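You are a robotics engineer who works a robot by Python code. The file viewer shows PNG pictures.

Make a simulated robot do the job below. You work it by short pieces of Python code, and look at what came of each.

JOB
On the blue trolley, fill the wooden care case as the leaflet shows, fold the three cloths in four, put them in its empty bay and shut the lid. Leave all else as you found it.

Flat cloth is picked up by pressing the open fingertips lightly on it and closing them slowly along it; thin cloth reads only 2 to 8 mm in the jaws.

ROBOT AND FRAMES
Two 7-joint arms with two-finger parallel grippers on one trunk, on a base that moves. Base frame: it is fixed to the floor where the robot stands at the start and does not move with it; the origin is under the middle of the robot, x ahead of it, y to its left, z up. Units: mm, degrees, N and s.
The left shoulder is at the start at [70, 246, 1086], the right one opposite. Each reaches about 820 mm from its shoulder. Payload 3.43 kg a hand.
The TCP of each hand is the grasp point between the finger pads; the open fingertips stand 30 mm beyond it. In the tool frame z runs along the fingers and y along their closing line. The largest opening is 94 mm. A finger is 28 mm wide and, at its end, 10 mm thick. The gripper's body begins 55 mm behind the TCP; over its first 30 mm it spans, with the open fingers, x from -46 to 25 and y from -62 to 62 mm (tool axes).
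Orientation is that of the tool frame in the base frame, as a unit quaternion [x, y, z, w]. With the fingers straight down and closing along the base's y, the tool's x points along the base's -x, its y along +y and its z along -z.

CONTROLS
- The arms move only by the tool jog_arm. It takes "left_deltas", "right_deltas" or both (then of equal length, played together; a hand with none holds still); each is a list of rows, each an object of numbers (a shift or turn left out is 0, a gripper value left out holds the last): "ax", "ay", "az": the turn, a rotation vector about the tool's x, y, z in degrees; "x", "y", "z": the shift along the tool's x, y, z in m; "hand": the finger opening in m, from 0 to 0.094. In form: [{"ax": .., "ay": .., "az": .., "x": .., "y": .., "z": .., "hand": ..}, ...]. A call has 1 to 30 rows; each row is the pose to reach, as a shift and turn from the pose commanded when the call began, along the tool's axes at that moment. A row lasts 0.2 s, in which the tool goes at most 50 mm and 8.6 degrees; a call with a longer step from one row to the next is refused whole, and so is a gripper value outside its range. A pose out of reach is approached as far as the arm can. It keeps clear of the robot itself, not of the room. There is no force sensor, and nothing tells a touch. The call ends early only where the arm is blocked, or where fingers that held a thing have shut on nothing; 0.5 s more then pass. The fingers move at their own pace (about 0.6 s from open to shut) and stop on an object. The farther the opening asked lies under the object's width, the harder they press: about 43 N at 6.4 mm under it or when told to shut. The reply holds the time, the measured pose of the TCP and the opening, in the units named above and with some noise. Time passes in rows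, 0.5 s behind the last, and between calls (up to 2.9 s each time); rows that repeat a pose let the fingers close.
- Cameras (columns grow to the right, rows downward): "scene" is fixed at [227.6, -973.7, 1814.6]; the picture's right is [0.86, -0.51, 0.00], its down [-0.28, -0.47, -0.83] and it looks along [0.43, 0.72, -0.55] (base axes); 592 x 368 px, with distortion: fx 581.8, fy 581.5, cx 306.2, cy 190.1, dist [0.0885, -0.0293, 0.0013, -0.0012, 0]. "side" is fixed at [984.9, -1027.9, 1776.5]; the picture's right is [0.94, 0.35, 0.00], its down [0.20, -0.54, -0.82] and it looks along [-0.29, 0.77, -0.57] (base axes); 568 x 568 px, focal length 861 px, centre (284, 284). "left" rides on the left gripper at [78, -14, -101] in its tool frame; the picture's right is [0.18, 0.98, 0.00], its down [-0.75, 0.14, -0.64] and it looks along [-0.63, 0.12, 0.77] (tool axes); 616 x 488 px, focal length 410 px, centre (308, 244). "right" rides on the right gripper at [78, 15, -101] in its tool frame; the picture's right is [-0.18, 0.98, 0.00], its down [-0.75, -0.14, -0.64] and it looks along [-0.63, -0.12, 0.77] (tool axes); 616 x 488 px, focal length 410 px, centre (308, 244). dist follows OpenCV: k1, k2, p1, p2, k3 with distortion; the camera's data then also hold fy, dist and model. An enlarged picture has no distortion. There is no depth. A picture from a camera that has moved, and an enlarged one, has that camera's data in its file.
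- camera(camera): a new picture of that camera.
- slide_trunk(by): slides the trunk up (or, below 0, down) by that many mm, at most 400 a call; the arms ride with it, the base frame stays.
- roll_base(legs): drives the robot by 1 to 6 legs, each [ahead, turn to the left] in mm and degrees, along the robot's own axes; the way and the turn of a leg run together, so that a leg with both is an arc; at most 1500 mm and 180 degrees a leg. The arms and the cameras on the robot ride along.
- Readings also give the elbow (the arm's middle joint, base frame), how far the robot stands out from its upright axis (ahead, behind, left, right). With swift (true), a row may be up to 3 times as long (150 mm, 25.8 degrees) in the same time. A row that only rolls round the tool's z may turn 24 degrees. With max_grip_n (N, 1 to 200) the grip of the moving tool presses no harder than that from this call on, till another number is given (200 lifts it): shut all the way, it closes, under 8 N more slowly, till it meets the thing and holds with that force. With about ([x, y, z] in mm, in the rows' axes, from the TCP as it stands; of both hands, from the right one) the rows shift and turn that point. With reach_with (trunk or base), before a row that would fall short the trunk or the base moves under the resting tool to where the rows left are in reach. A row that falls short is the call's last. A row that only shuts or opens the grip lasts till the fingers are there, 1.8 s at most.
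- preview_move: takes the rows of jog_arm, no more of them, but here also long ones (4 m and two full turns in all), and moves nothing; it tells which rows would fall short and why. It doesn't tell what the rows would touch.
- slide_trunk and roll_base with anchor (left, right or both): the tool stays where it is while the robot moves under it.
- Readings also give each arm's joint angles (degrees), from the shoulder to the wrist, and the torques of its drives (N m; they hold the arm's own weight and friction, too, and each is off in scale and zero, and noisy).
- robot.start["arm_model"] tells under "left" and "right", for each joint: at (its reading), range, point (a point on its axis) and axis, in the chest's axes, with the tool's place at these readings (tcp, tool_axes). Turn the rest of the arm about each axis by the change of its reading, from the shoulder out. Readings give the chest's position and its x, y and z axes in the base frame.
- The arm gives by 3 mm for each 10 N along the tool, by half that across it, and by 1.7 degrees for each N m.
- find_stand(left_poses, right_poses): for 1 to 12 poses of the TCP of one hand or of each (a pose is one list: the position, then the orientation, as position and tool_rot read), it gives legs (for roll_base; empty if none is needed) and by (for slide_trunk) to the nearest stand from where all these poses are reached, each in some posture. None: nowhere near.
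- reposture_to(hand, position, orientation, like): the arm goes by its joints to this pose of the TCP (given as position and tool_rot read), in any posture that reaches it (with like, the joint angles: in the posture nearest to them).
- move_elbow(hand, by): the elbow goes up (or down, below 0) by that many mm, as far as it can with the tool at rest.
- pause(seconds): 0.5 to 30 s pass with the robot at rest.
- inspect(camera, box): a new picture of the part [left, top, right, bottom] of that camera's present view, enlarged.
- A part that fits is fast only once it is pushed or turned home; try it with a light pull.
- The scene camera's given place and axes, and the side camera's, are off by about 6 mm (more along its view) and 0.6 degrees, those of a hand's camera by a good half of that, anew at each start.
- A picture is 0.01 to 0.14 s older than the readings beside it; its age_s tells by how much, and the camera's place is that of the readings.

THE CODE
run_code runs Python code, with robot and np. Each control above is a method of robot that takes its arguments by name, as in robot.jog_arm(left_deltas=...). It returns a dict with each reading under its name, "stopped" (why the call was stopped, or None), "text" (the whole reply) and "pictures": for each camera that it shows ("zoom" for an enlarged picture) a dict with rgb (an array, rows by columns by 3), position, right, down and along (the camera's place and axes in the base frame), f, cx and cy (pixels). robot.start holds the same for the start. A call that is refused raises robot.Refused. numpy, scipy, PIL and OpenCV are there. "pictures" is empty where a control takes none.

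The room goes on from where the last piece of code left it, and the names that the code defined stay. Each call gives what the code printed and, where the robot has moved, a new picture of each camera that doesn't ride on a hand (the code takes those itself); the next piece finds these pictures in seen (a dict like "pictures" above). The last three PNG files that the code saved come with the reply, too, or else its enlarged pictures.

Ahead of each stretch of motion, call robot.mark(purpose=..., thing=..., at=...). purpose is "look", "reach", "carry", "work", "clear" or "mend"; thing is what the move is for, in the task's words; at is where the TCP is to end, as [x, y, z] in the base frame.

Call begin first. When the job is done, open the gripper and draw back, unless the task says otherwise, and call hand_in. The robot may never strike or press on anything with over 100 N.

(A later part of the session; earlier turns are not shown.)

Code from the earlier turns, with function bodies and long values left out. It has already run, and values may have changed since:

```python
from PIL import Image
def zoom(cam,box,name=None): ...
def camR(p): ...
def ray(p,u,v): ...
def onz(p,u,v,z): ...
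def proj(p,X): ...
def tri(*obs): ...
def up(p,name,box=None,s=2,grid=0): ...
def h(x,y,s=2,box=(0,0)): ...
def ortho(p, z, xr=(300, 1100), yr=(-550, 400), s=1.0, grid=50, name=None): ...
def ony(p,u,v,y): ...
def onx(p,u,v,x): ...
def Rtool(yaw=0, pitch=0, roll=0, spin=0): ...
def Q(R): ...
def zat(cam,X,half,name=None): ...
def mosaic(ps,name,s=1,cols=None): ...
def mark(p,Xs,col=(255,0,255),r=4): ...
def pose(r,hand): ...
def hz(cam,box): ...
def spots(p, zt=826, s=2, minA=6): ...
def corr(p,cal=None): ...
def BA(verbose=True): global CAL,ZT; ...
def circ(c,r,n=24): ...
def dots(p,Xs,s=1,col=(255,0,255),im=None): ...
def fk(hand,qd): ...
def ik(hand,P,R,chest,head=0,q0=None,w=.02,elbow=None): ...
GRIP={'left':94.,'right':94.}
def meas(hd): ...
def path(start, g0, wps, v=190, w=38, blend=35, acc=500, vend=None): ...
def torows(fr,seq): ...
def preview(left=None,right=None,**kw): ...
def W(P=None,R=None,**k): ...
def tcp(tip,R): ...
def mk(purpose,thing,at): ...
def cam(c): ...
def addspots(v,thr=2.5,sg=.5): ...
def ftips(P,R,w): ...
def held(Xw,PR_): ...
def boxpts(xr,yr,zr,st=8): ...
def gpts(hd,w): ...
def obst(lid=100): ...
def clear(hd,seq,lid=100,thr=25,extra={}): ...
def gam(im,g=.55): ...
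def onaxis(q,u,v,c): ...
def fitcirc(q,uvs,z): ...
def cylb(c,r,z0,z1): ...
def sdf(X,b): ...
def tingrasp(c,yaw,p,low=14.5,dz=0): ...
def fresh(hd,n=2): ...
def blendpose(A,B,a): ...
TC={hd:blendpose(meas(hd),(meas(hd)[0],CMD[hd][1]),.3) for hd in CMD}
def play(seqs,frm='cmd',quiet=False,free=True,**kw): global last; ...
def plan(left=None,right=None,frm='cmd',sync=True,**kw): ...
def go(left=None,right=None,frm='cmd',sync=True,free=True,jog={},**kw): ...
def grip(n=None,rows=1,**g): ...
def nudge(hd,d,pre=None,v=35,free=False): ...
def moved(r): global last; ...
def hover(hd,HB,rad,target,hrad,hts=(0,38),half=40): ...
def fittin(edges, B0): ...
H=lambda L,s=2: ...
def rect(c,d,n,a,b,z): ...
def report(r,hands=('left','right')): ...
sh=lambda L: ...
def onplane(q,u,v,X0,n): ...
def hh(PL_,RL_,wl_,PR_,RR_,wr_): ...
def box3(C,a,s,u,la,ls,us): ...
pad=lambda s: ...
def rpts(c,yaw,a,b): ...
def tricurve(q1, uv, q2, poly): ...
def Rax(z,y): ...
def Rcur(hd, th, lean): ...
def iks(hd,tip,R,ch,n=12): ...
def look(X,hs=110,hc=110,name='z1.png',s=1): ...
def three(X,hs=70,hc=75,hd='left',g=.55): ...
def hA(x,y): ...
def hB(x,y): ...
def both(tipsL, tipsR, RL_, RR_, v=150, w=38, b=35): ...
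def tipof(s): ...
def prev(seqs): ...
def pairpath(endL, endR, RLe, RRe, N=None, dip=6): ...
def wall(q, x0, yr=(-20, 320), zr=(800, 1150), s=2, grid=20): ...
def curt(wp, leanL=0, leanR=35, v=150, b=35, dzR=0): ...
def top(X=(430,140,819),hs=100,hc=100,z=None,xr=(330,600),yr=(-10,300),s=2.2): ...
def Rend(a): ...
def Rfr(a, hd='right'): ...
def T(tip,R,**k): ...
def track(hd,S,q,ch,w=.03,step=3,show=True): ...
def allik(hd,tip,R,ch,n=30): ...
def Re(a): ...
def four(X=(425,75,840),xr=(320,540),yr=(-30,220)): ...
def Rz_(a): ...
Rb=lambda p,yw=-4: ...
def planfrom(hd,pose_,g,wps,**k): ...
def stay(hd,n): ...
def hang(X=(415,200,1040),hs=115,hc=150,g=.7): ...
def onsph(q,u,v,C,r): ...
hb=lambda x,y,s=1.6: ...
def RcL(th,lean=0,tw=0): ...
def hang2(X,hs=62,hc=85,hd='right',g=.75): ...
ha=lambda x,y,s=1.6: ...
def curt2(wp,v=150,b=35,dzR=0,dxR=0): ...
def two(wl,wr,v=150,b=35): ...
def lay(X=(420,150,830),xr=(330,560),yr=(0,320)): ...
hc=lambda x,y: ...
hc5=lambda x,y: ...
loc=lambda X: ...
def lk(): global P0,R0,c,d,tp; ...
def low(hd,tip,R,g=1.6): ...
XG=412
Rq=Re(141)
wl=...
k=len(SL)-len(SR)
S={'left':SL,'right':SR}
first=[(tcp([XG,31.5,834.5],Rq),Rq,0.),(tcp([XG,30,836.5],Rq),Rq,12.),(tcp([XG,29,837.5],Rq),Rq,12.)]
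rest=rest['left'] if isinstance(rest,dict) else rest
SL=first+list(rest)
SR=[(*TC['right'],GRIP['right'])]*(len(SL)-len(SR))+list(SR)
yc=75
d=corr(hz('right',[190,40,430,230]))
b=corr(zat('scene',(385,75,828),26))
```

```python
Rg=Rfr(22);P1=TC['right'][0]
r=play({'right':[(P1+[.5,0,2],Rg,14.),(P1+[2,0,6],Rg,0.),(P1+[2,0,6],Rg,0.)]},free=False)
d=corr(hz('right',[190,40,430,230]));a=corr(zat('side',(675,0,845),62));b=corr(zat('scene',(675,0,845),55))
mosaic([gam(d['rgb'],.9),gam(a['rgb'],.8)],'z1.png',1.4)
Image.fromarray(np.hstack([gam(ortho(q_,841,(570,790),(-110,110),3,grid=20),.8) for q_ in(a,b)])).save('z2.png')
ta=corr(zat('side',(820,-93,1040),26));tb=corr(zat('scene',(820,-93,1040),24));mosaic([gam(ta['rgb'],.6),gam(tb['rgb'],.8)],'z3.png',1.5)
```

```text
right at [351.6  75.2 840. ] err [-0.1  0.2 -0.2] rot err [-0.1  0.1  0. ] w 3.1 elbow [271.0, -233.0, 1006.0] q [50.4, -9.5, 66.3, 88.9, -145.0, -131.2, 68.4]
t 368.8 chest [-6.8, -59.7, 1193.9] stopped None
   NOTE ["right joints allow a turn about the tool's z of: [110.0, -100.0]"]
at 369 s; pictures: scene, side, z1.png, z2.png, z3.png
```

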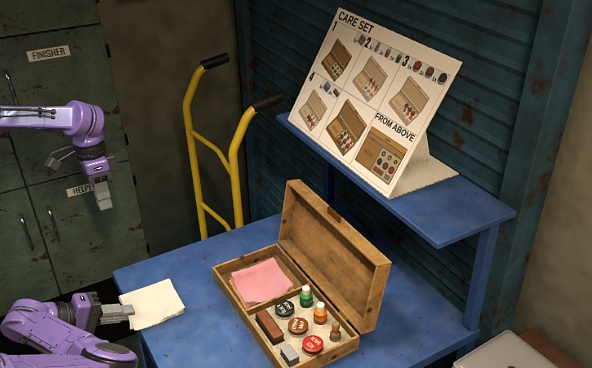

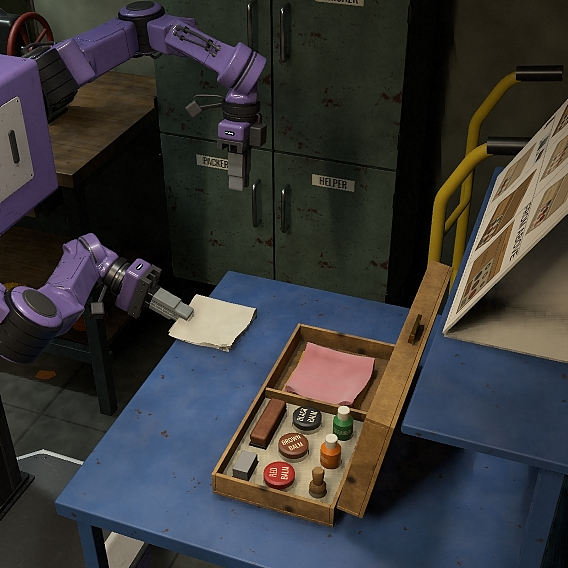

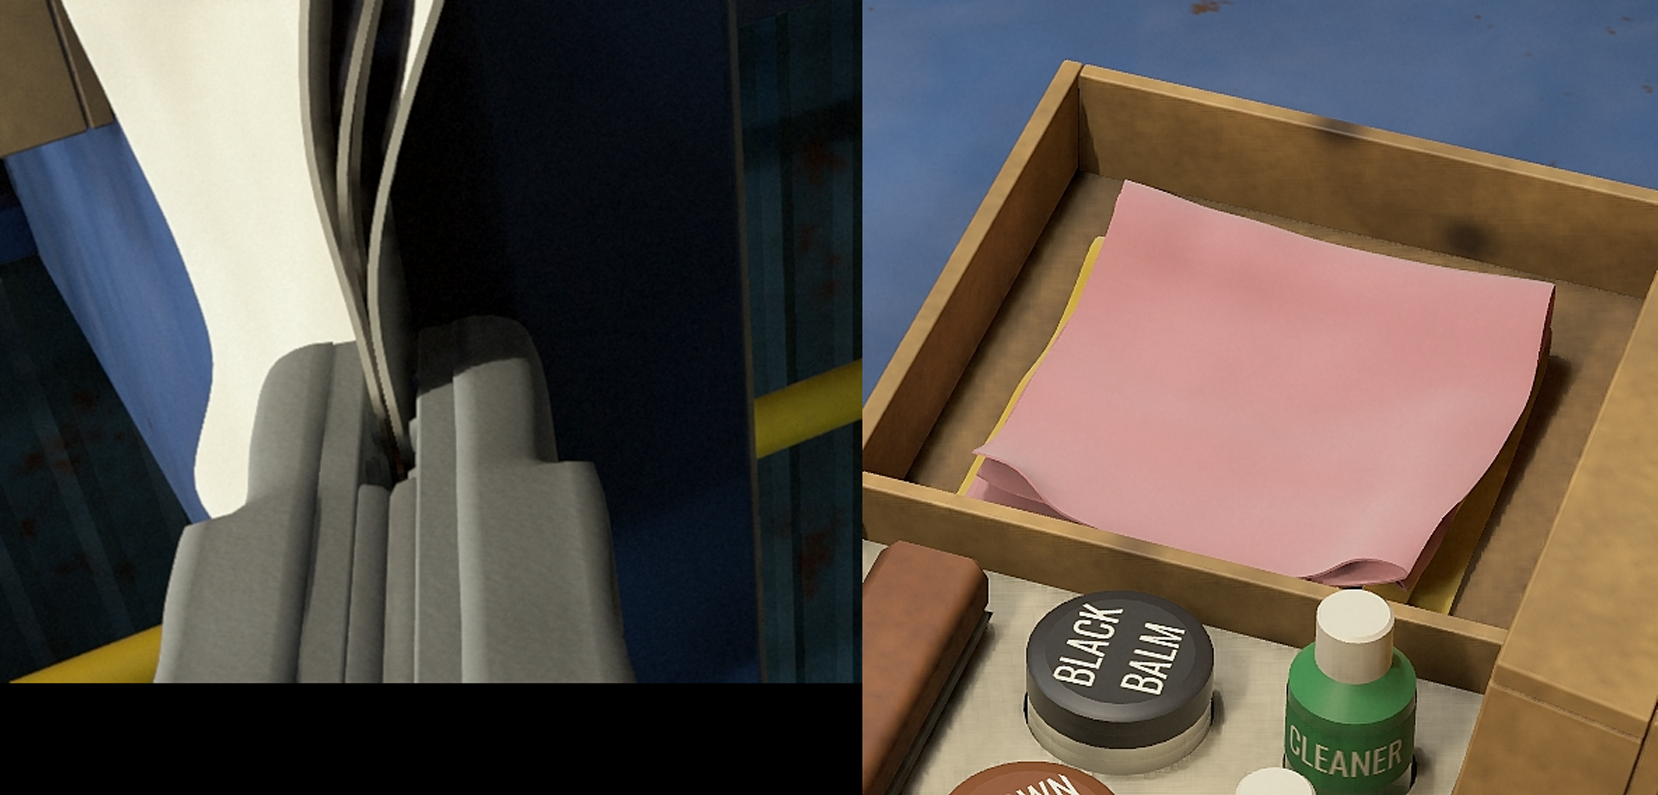

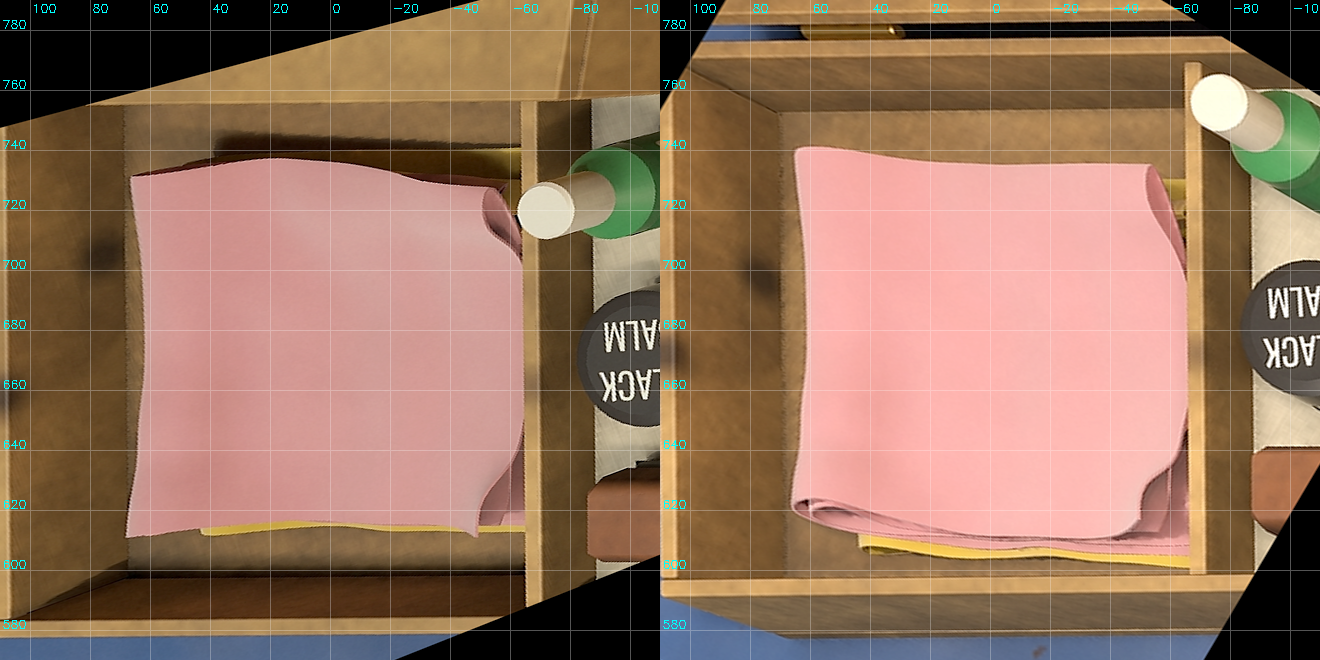

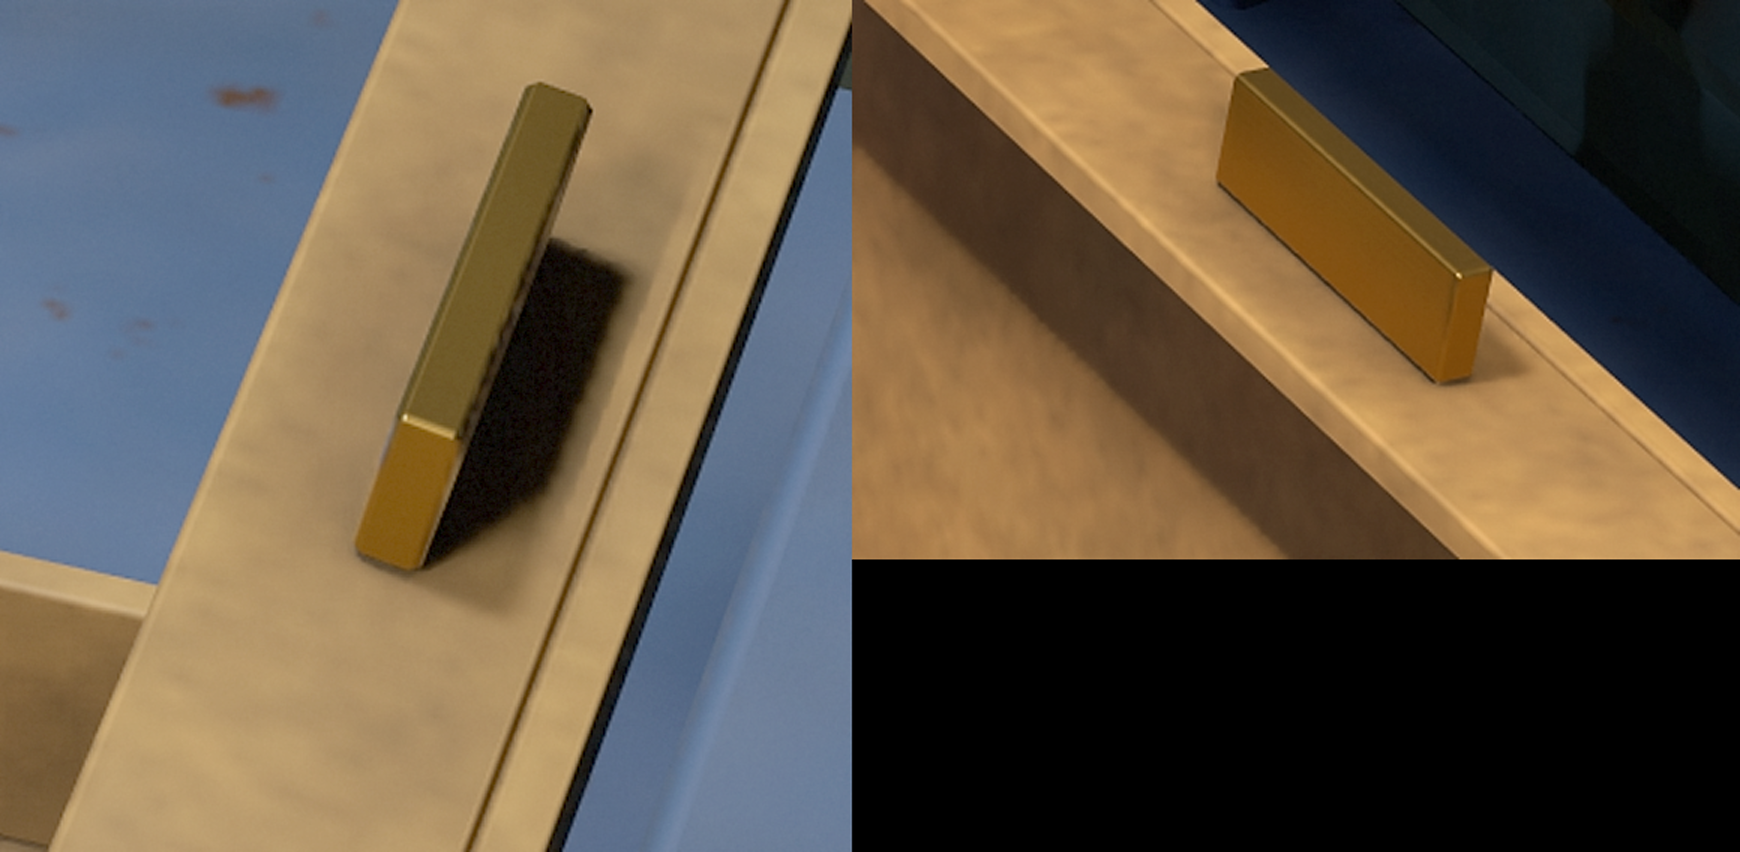

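```python
S=plan(right=[T([392,74,872],Rb(22,0)),T([440,60,955],Rb(25,0)),T([540,25,990],Rb(30,4)),T([690,-4,985],Rb(38,12))],v=170);prev(S);clear('right',S['right'],extra={},thr=25)
print(min(hh(*TC['left'],12,*r_) for r_ in S['right']))
mk('carry','folded white cloth to the empty bay',tcp([631,-4,850],Rb(66,0)))
r=play(S)
a,b,c,d=hang2((715,0,915),70,75)
```

```text
14 rows: every row is in reach
right 14 rows; near: {('fing', 'table'): (9.8, 0)}
142.2
right at [ 667.   -10.  1003.8] err [ 0.1 -1.1  0.3] rot err [ 0.  -0.1  0.2] w 3.1 elbow [349.0, -329.0, 1153.0] q [81.9, 10.0, 88.4, 74.1, -126.2, -67.4, -2.8]
t 372.0 chest [-6.9, -59.8, 1195.2] stopped None
   NOTE ["right joints allow a turn about the tool's z of: [210.0, -190.0]"]
at 373 s; pictures: scene, side, z1.png, z2.png
```

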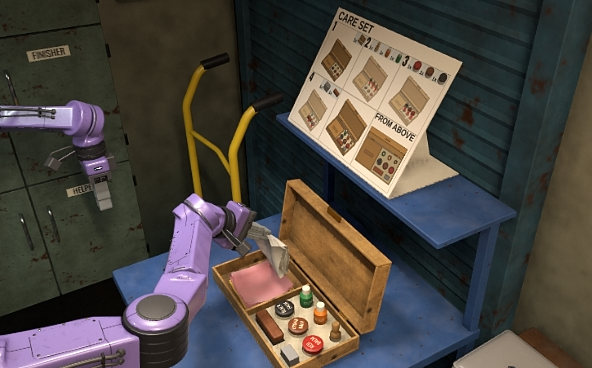

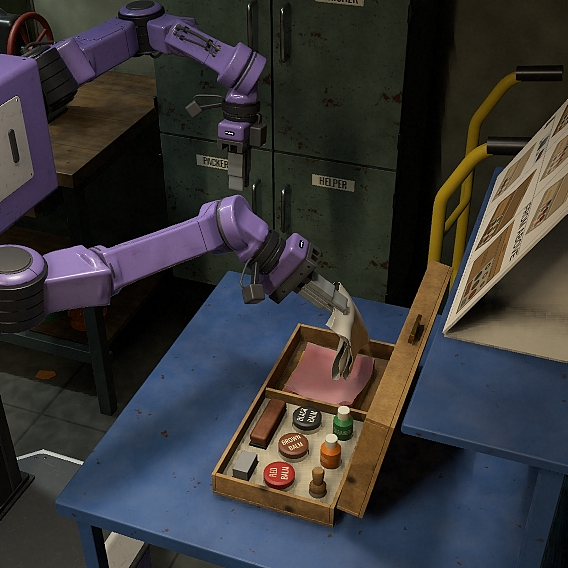

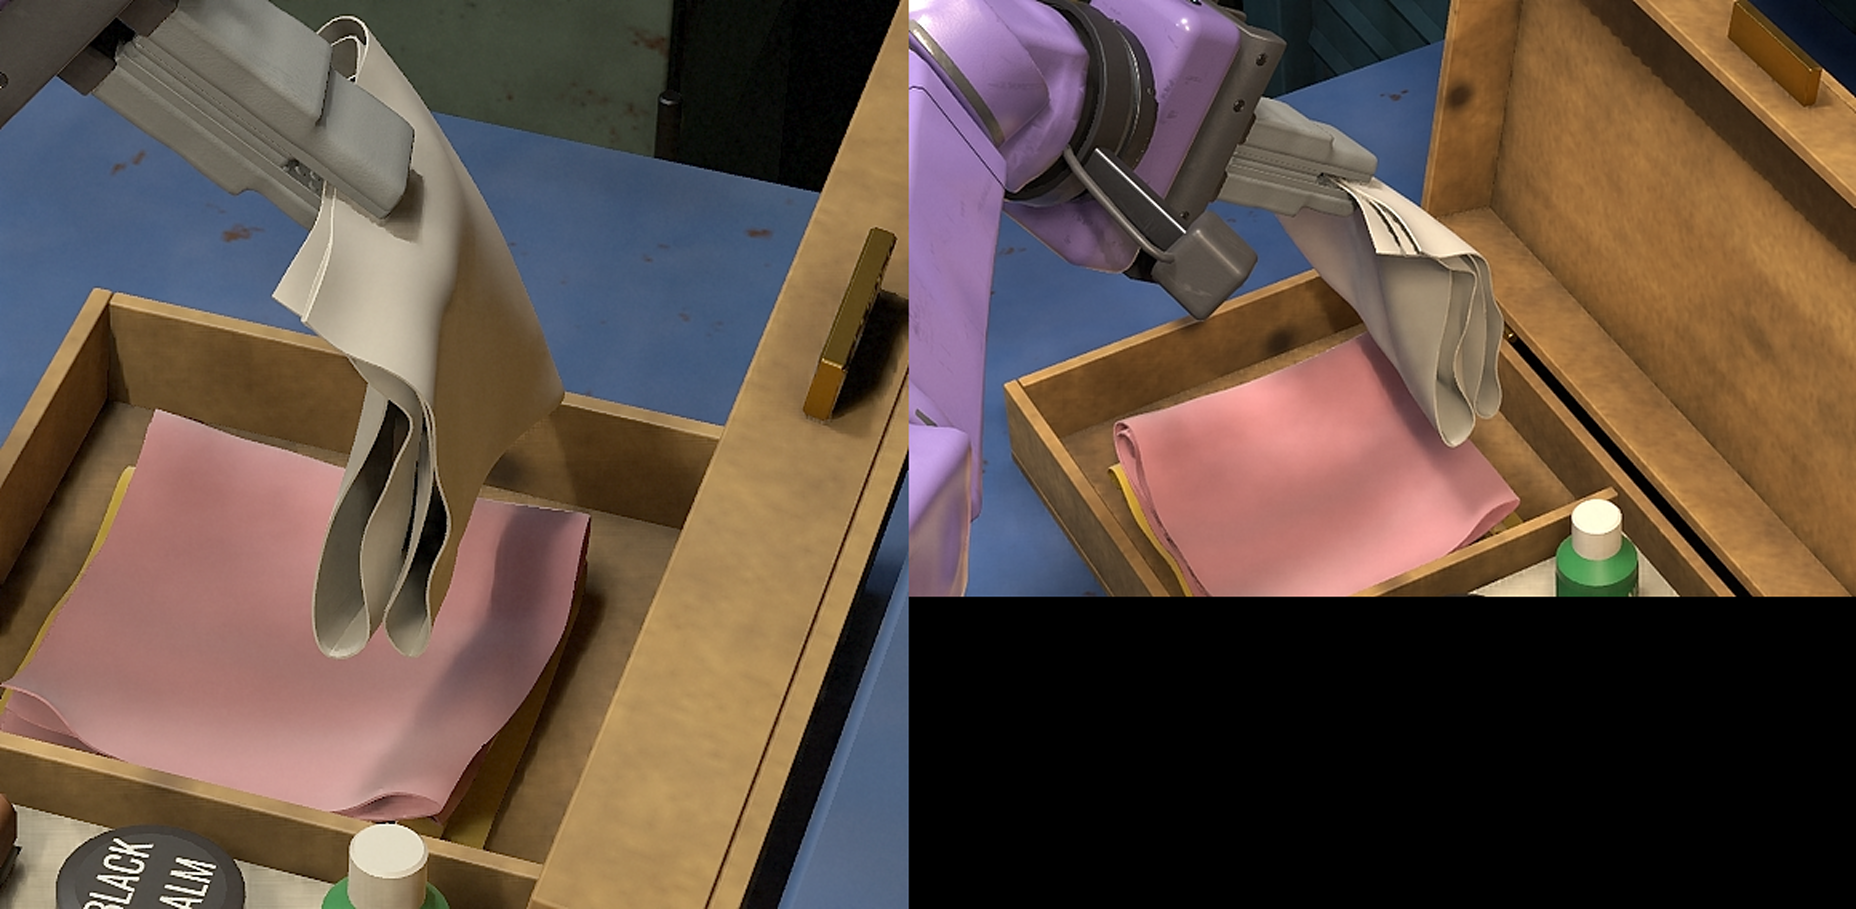

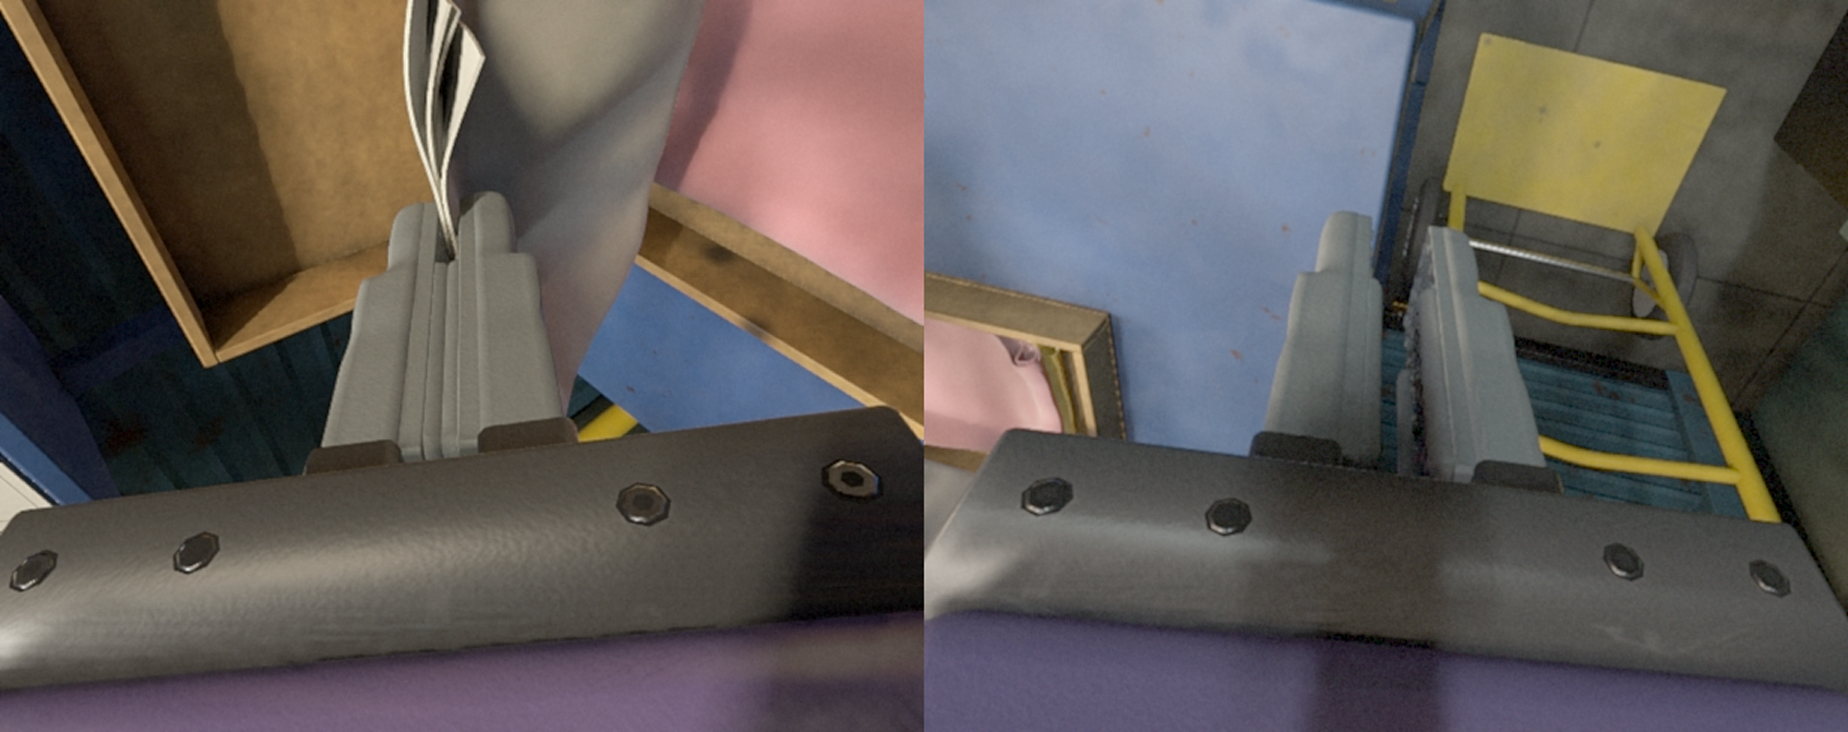

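```python
pts={'lowR':((338,657),(1454,446)),'upR':((412,657),(1487,419)),'frontR':((275,297),(1378,254))}
for k,(p,q) in pts.items():
    print(k,tri((a,*ha(*p)),(b,*hb(*q))))
for z in (885,895,905,915): print('farL',z,onz(a,*ha(564,395),z).round(), 'mid',onz(a,*ha(490,468),z).round(),'frontL',onz(a,*ha(345,20),z+90).round())
for p in [(1275,210),(1345,290),(1400,365)]: print(p,[onz(b,*hb(*p),z).round().tolist() for z in (890,920,950,980)])
```

```text
lowR (array([702.7, -63. , 890.7]), [0.2, 0.2])
upR (array([719.6, -58. , 892.1]), [0.5, 0.5])
frontR (array([680.4, -51.8, 984.1]), [0.6, 0.6])
farL 885 [724.  58. 885.] mid [715.  24. 885.] frontL [657.  74. 975.]
farL 895 [727.  46. 895.] mid [718.  12. 895.] frontL [661.  60. 985.]
farL 905 [730.  34. 905.] mid [721.   0. 905.] frontL [666.  47. 995.]
farL 915 [733.  22. 915.] mid [724. -12. 915.] frontL [ 670.   33. 1005.]
(1275, 210) [[709.0, 98.0, 890.0], [693.0, 63.0, 920.0], [678.0, 28.0, 950.0], [662.0, -7.0, 980.0]]
(1345, 290) [[710.0, 39.0, 890.0], [694.0, 6.0, 920.0], [679.0, -27.0, 950.0], [663.0, -60.0, 980.0]]
(1400, 365) [[707.0, -12.0, 890.0], [692.0, -43.0, 920.0], [676.0, -74.0, 950.0], [661.0, -105.0, 980.0]]
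at 373 s; pictures: none, as the robot has not moved
```

```python
S=plan(right=[T([720,-3,955],Rb(41,16),b=8),T([721,-3,937],Rb(43,16),b=6),T([697,-3,925],Rb(46,12)),T([678,-3,908],Rb(49,8))],v=100);prev(S);clear('right',S['right'],extra={},thr=25)
r=play(S)
a,b,c,d=hang2((705,0,870),60,65)
```

```text
7 rows: every row is in reach
right 7 rows; near: {}
right at [658.2  -5.5 930.3] err [-0.3  0.2 -0.3] rot err [ 0.1 -0.   0.1] w 3.1 elbow [346.0, -295.0, 1132.0] q [77.9, 3.3, 86.5, 62.7, -117.2, -69.1, -5.3]
t 374.6 chest [-6.8, -59.8, 1194.3] stopped None
   NOTE ["right joints allow a turn about the tool's z of: [200.0, -170.0]"]
at 375 s; pictures: scene, side, z1.png, z2.png
```

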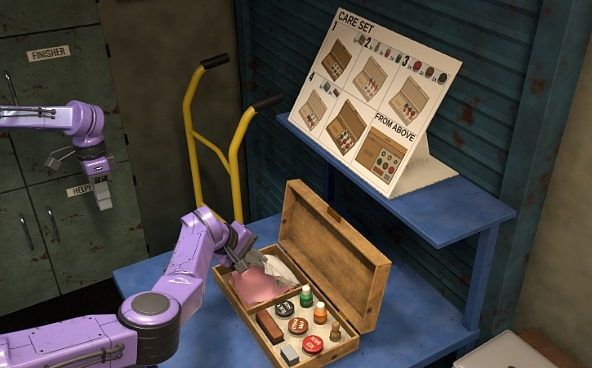

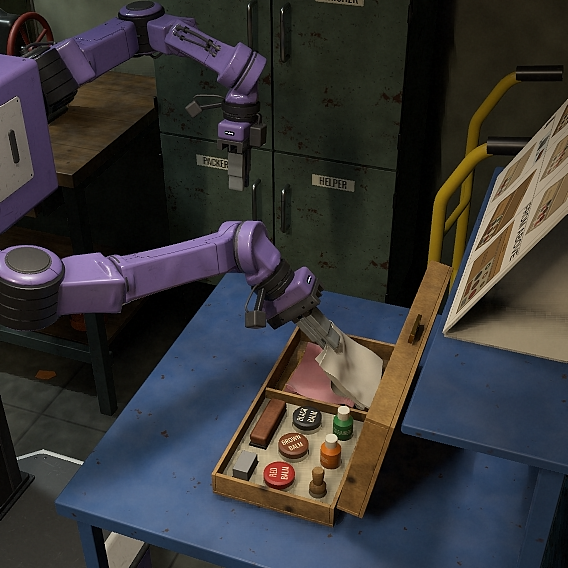

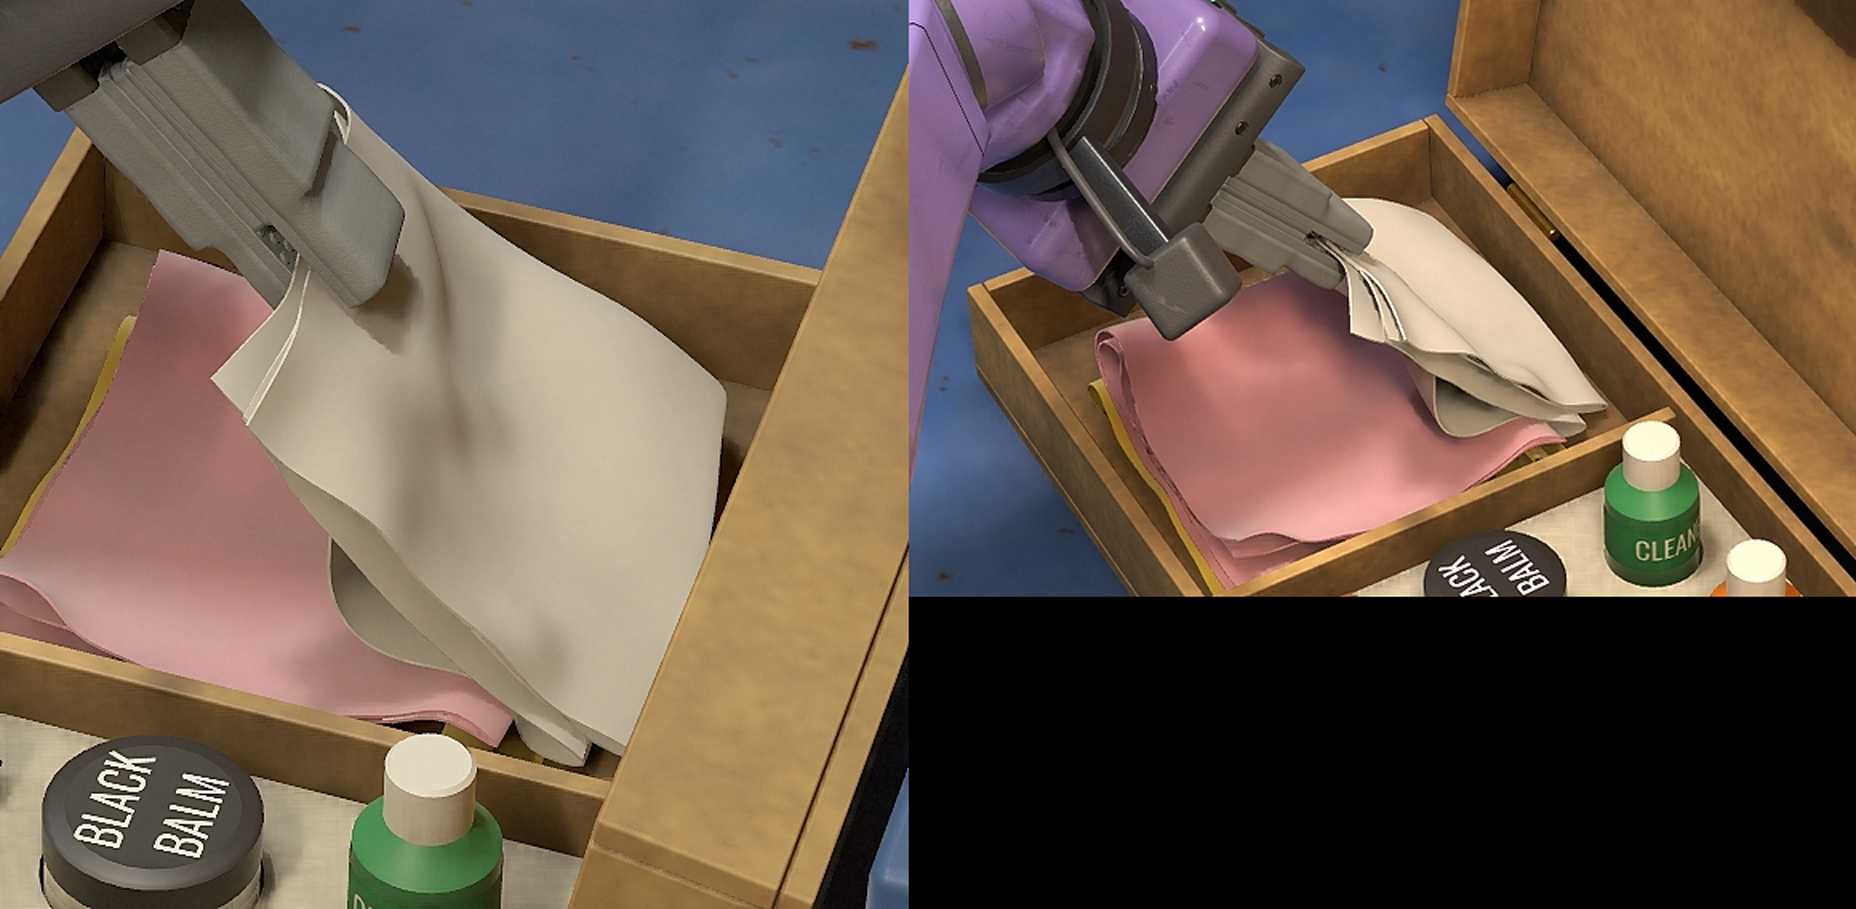

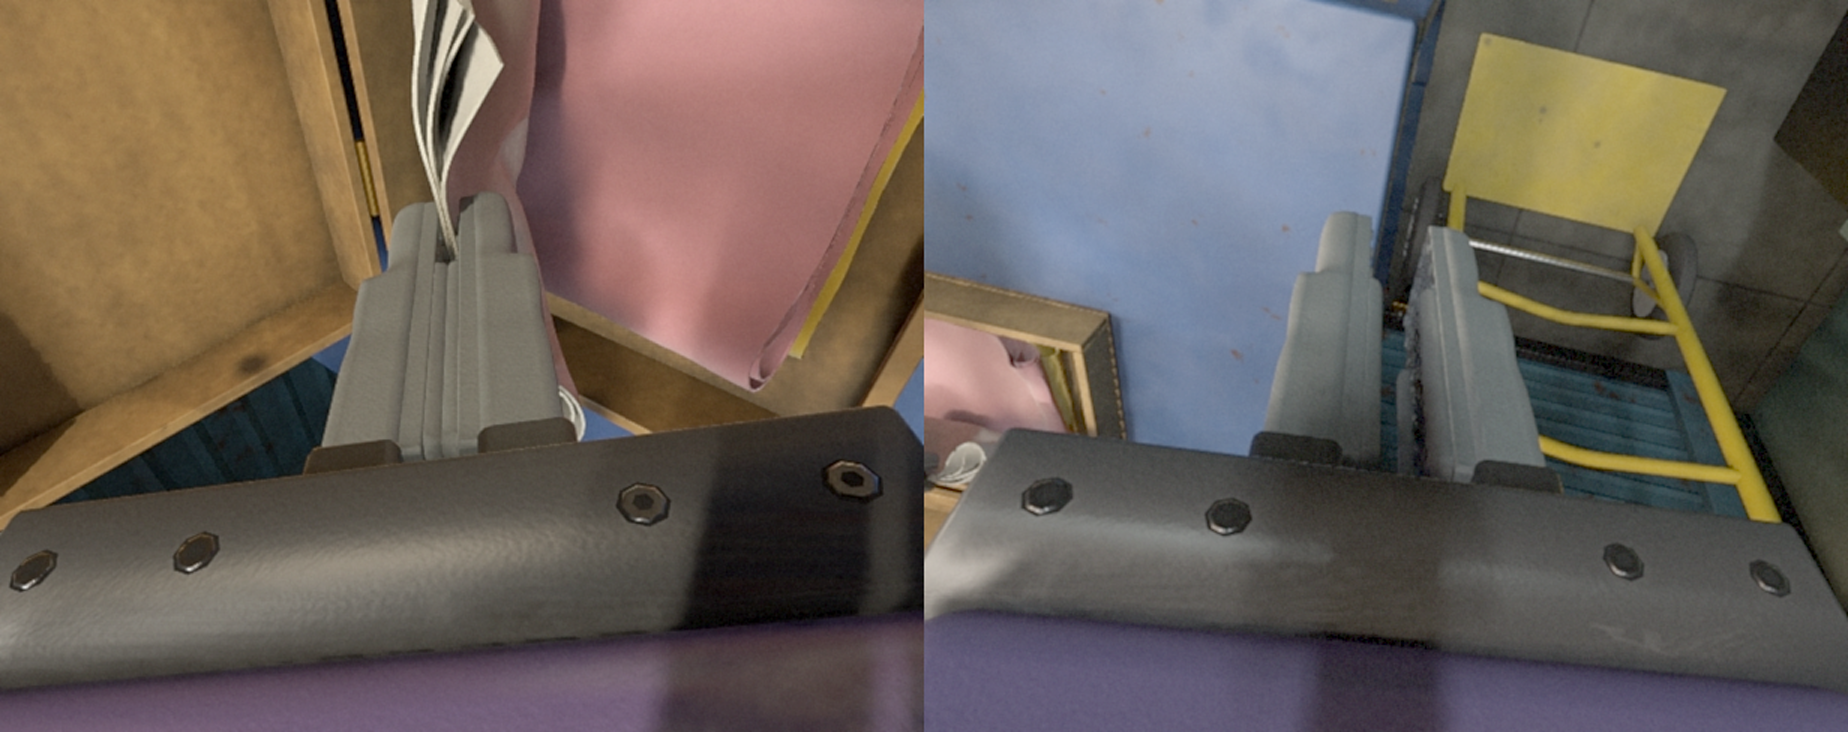

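```python
S=plan(right=[T([660,-3,887],Rb(53,4)),T([645,-3,867],Rb(58,1)),T([635,-3,850],Rb(64,0))],v=80);prev(S);clear('right',S['right'],extra={},thr=25)
r=play(S)
a,b,c,d=hang2((680,0,855),60,65)
Image.fromarray(np.hstack([gam(ortho(q_,848,(570,790),(-110,110),3,grid=20),.8) for q_ in(a,b)])).save('z3.png')
```

```text
5 rows: every row is in reach
right 5 rows; near: {('fing', 'front'): (16.5, 4)}
right at [621.5  -2.8 876.5] err [-0.3  0.2 -0.5] rot err [-0.2  0.  -0. ] w 3.1 elbow [338.0, -264.0, 1113.0] q [73.8, -2.7, 88.3, 53.9, -103.9, -79.4, -2.9]
t 376.2 chest [-6.8, -59.8, 1193.8] stopped None
   NOTE ["right joints allow a turn about the tool's z of: [180.0, -170.0]"]
at 376 s; pictures: scene, side, z1.png, z2.png, z3.png
```

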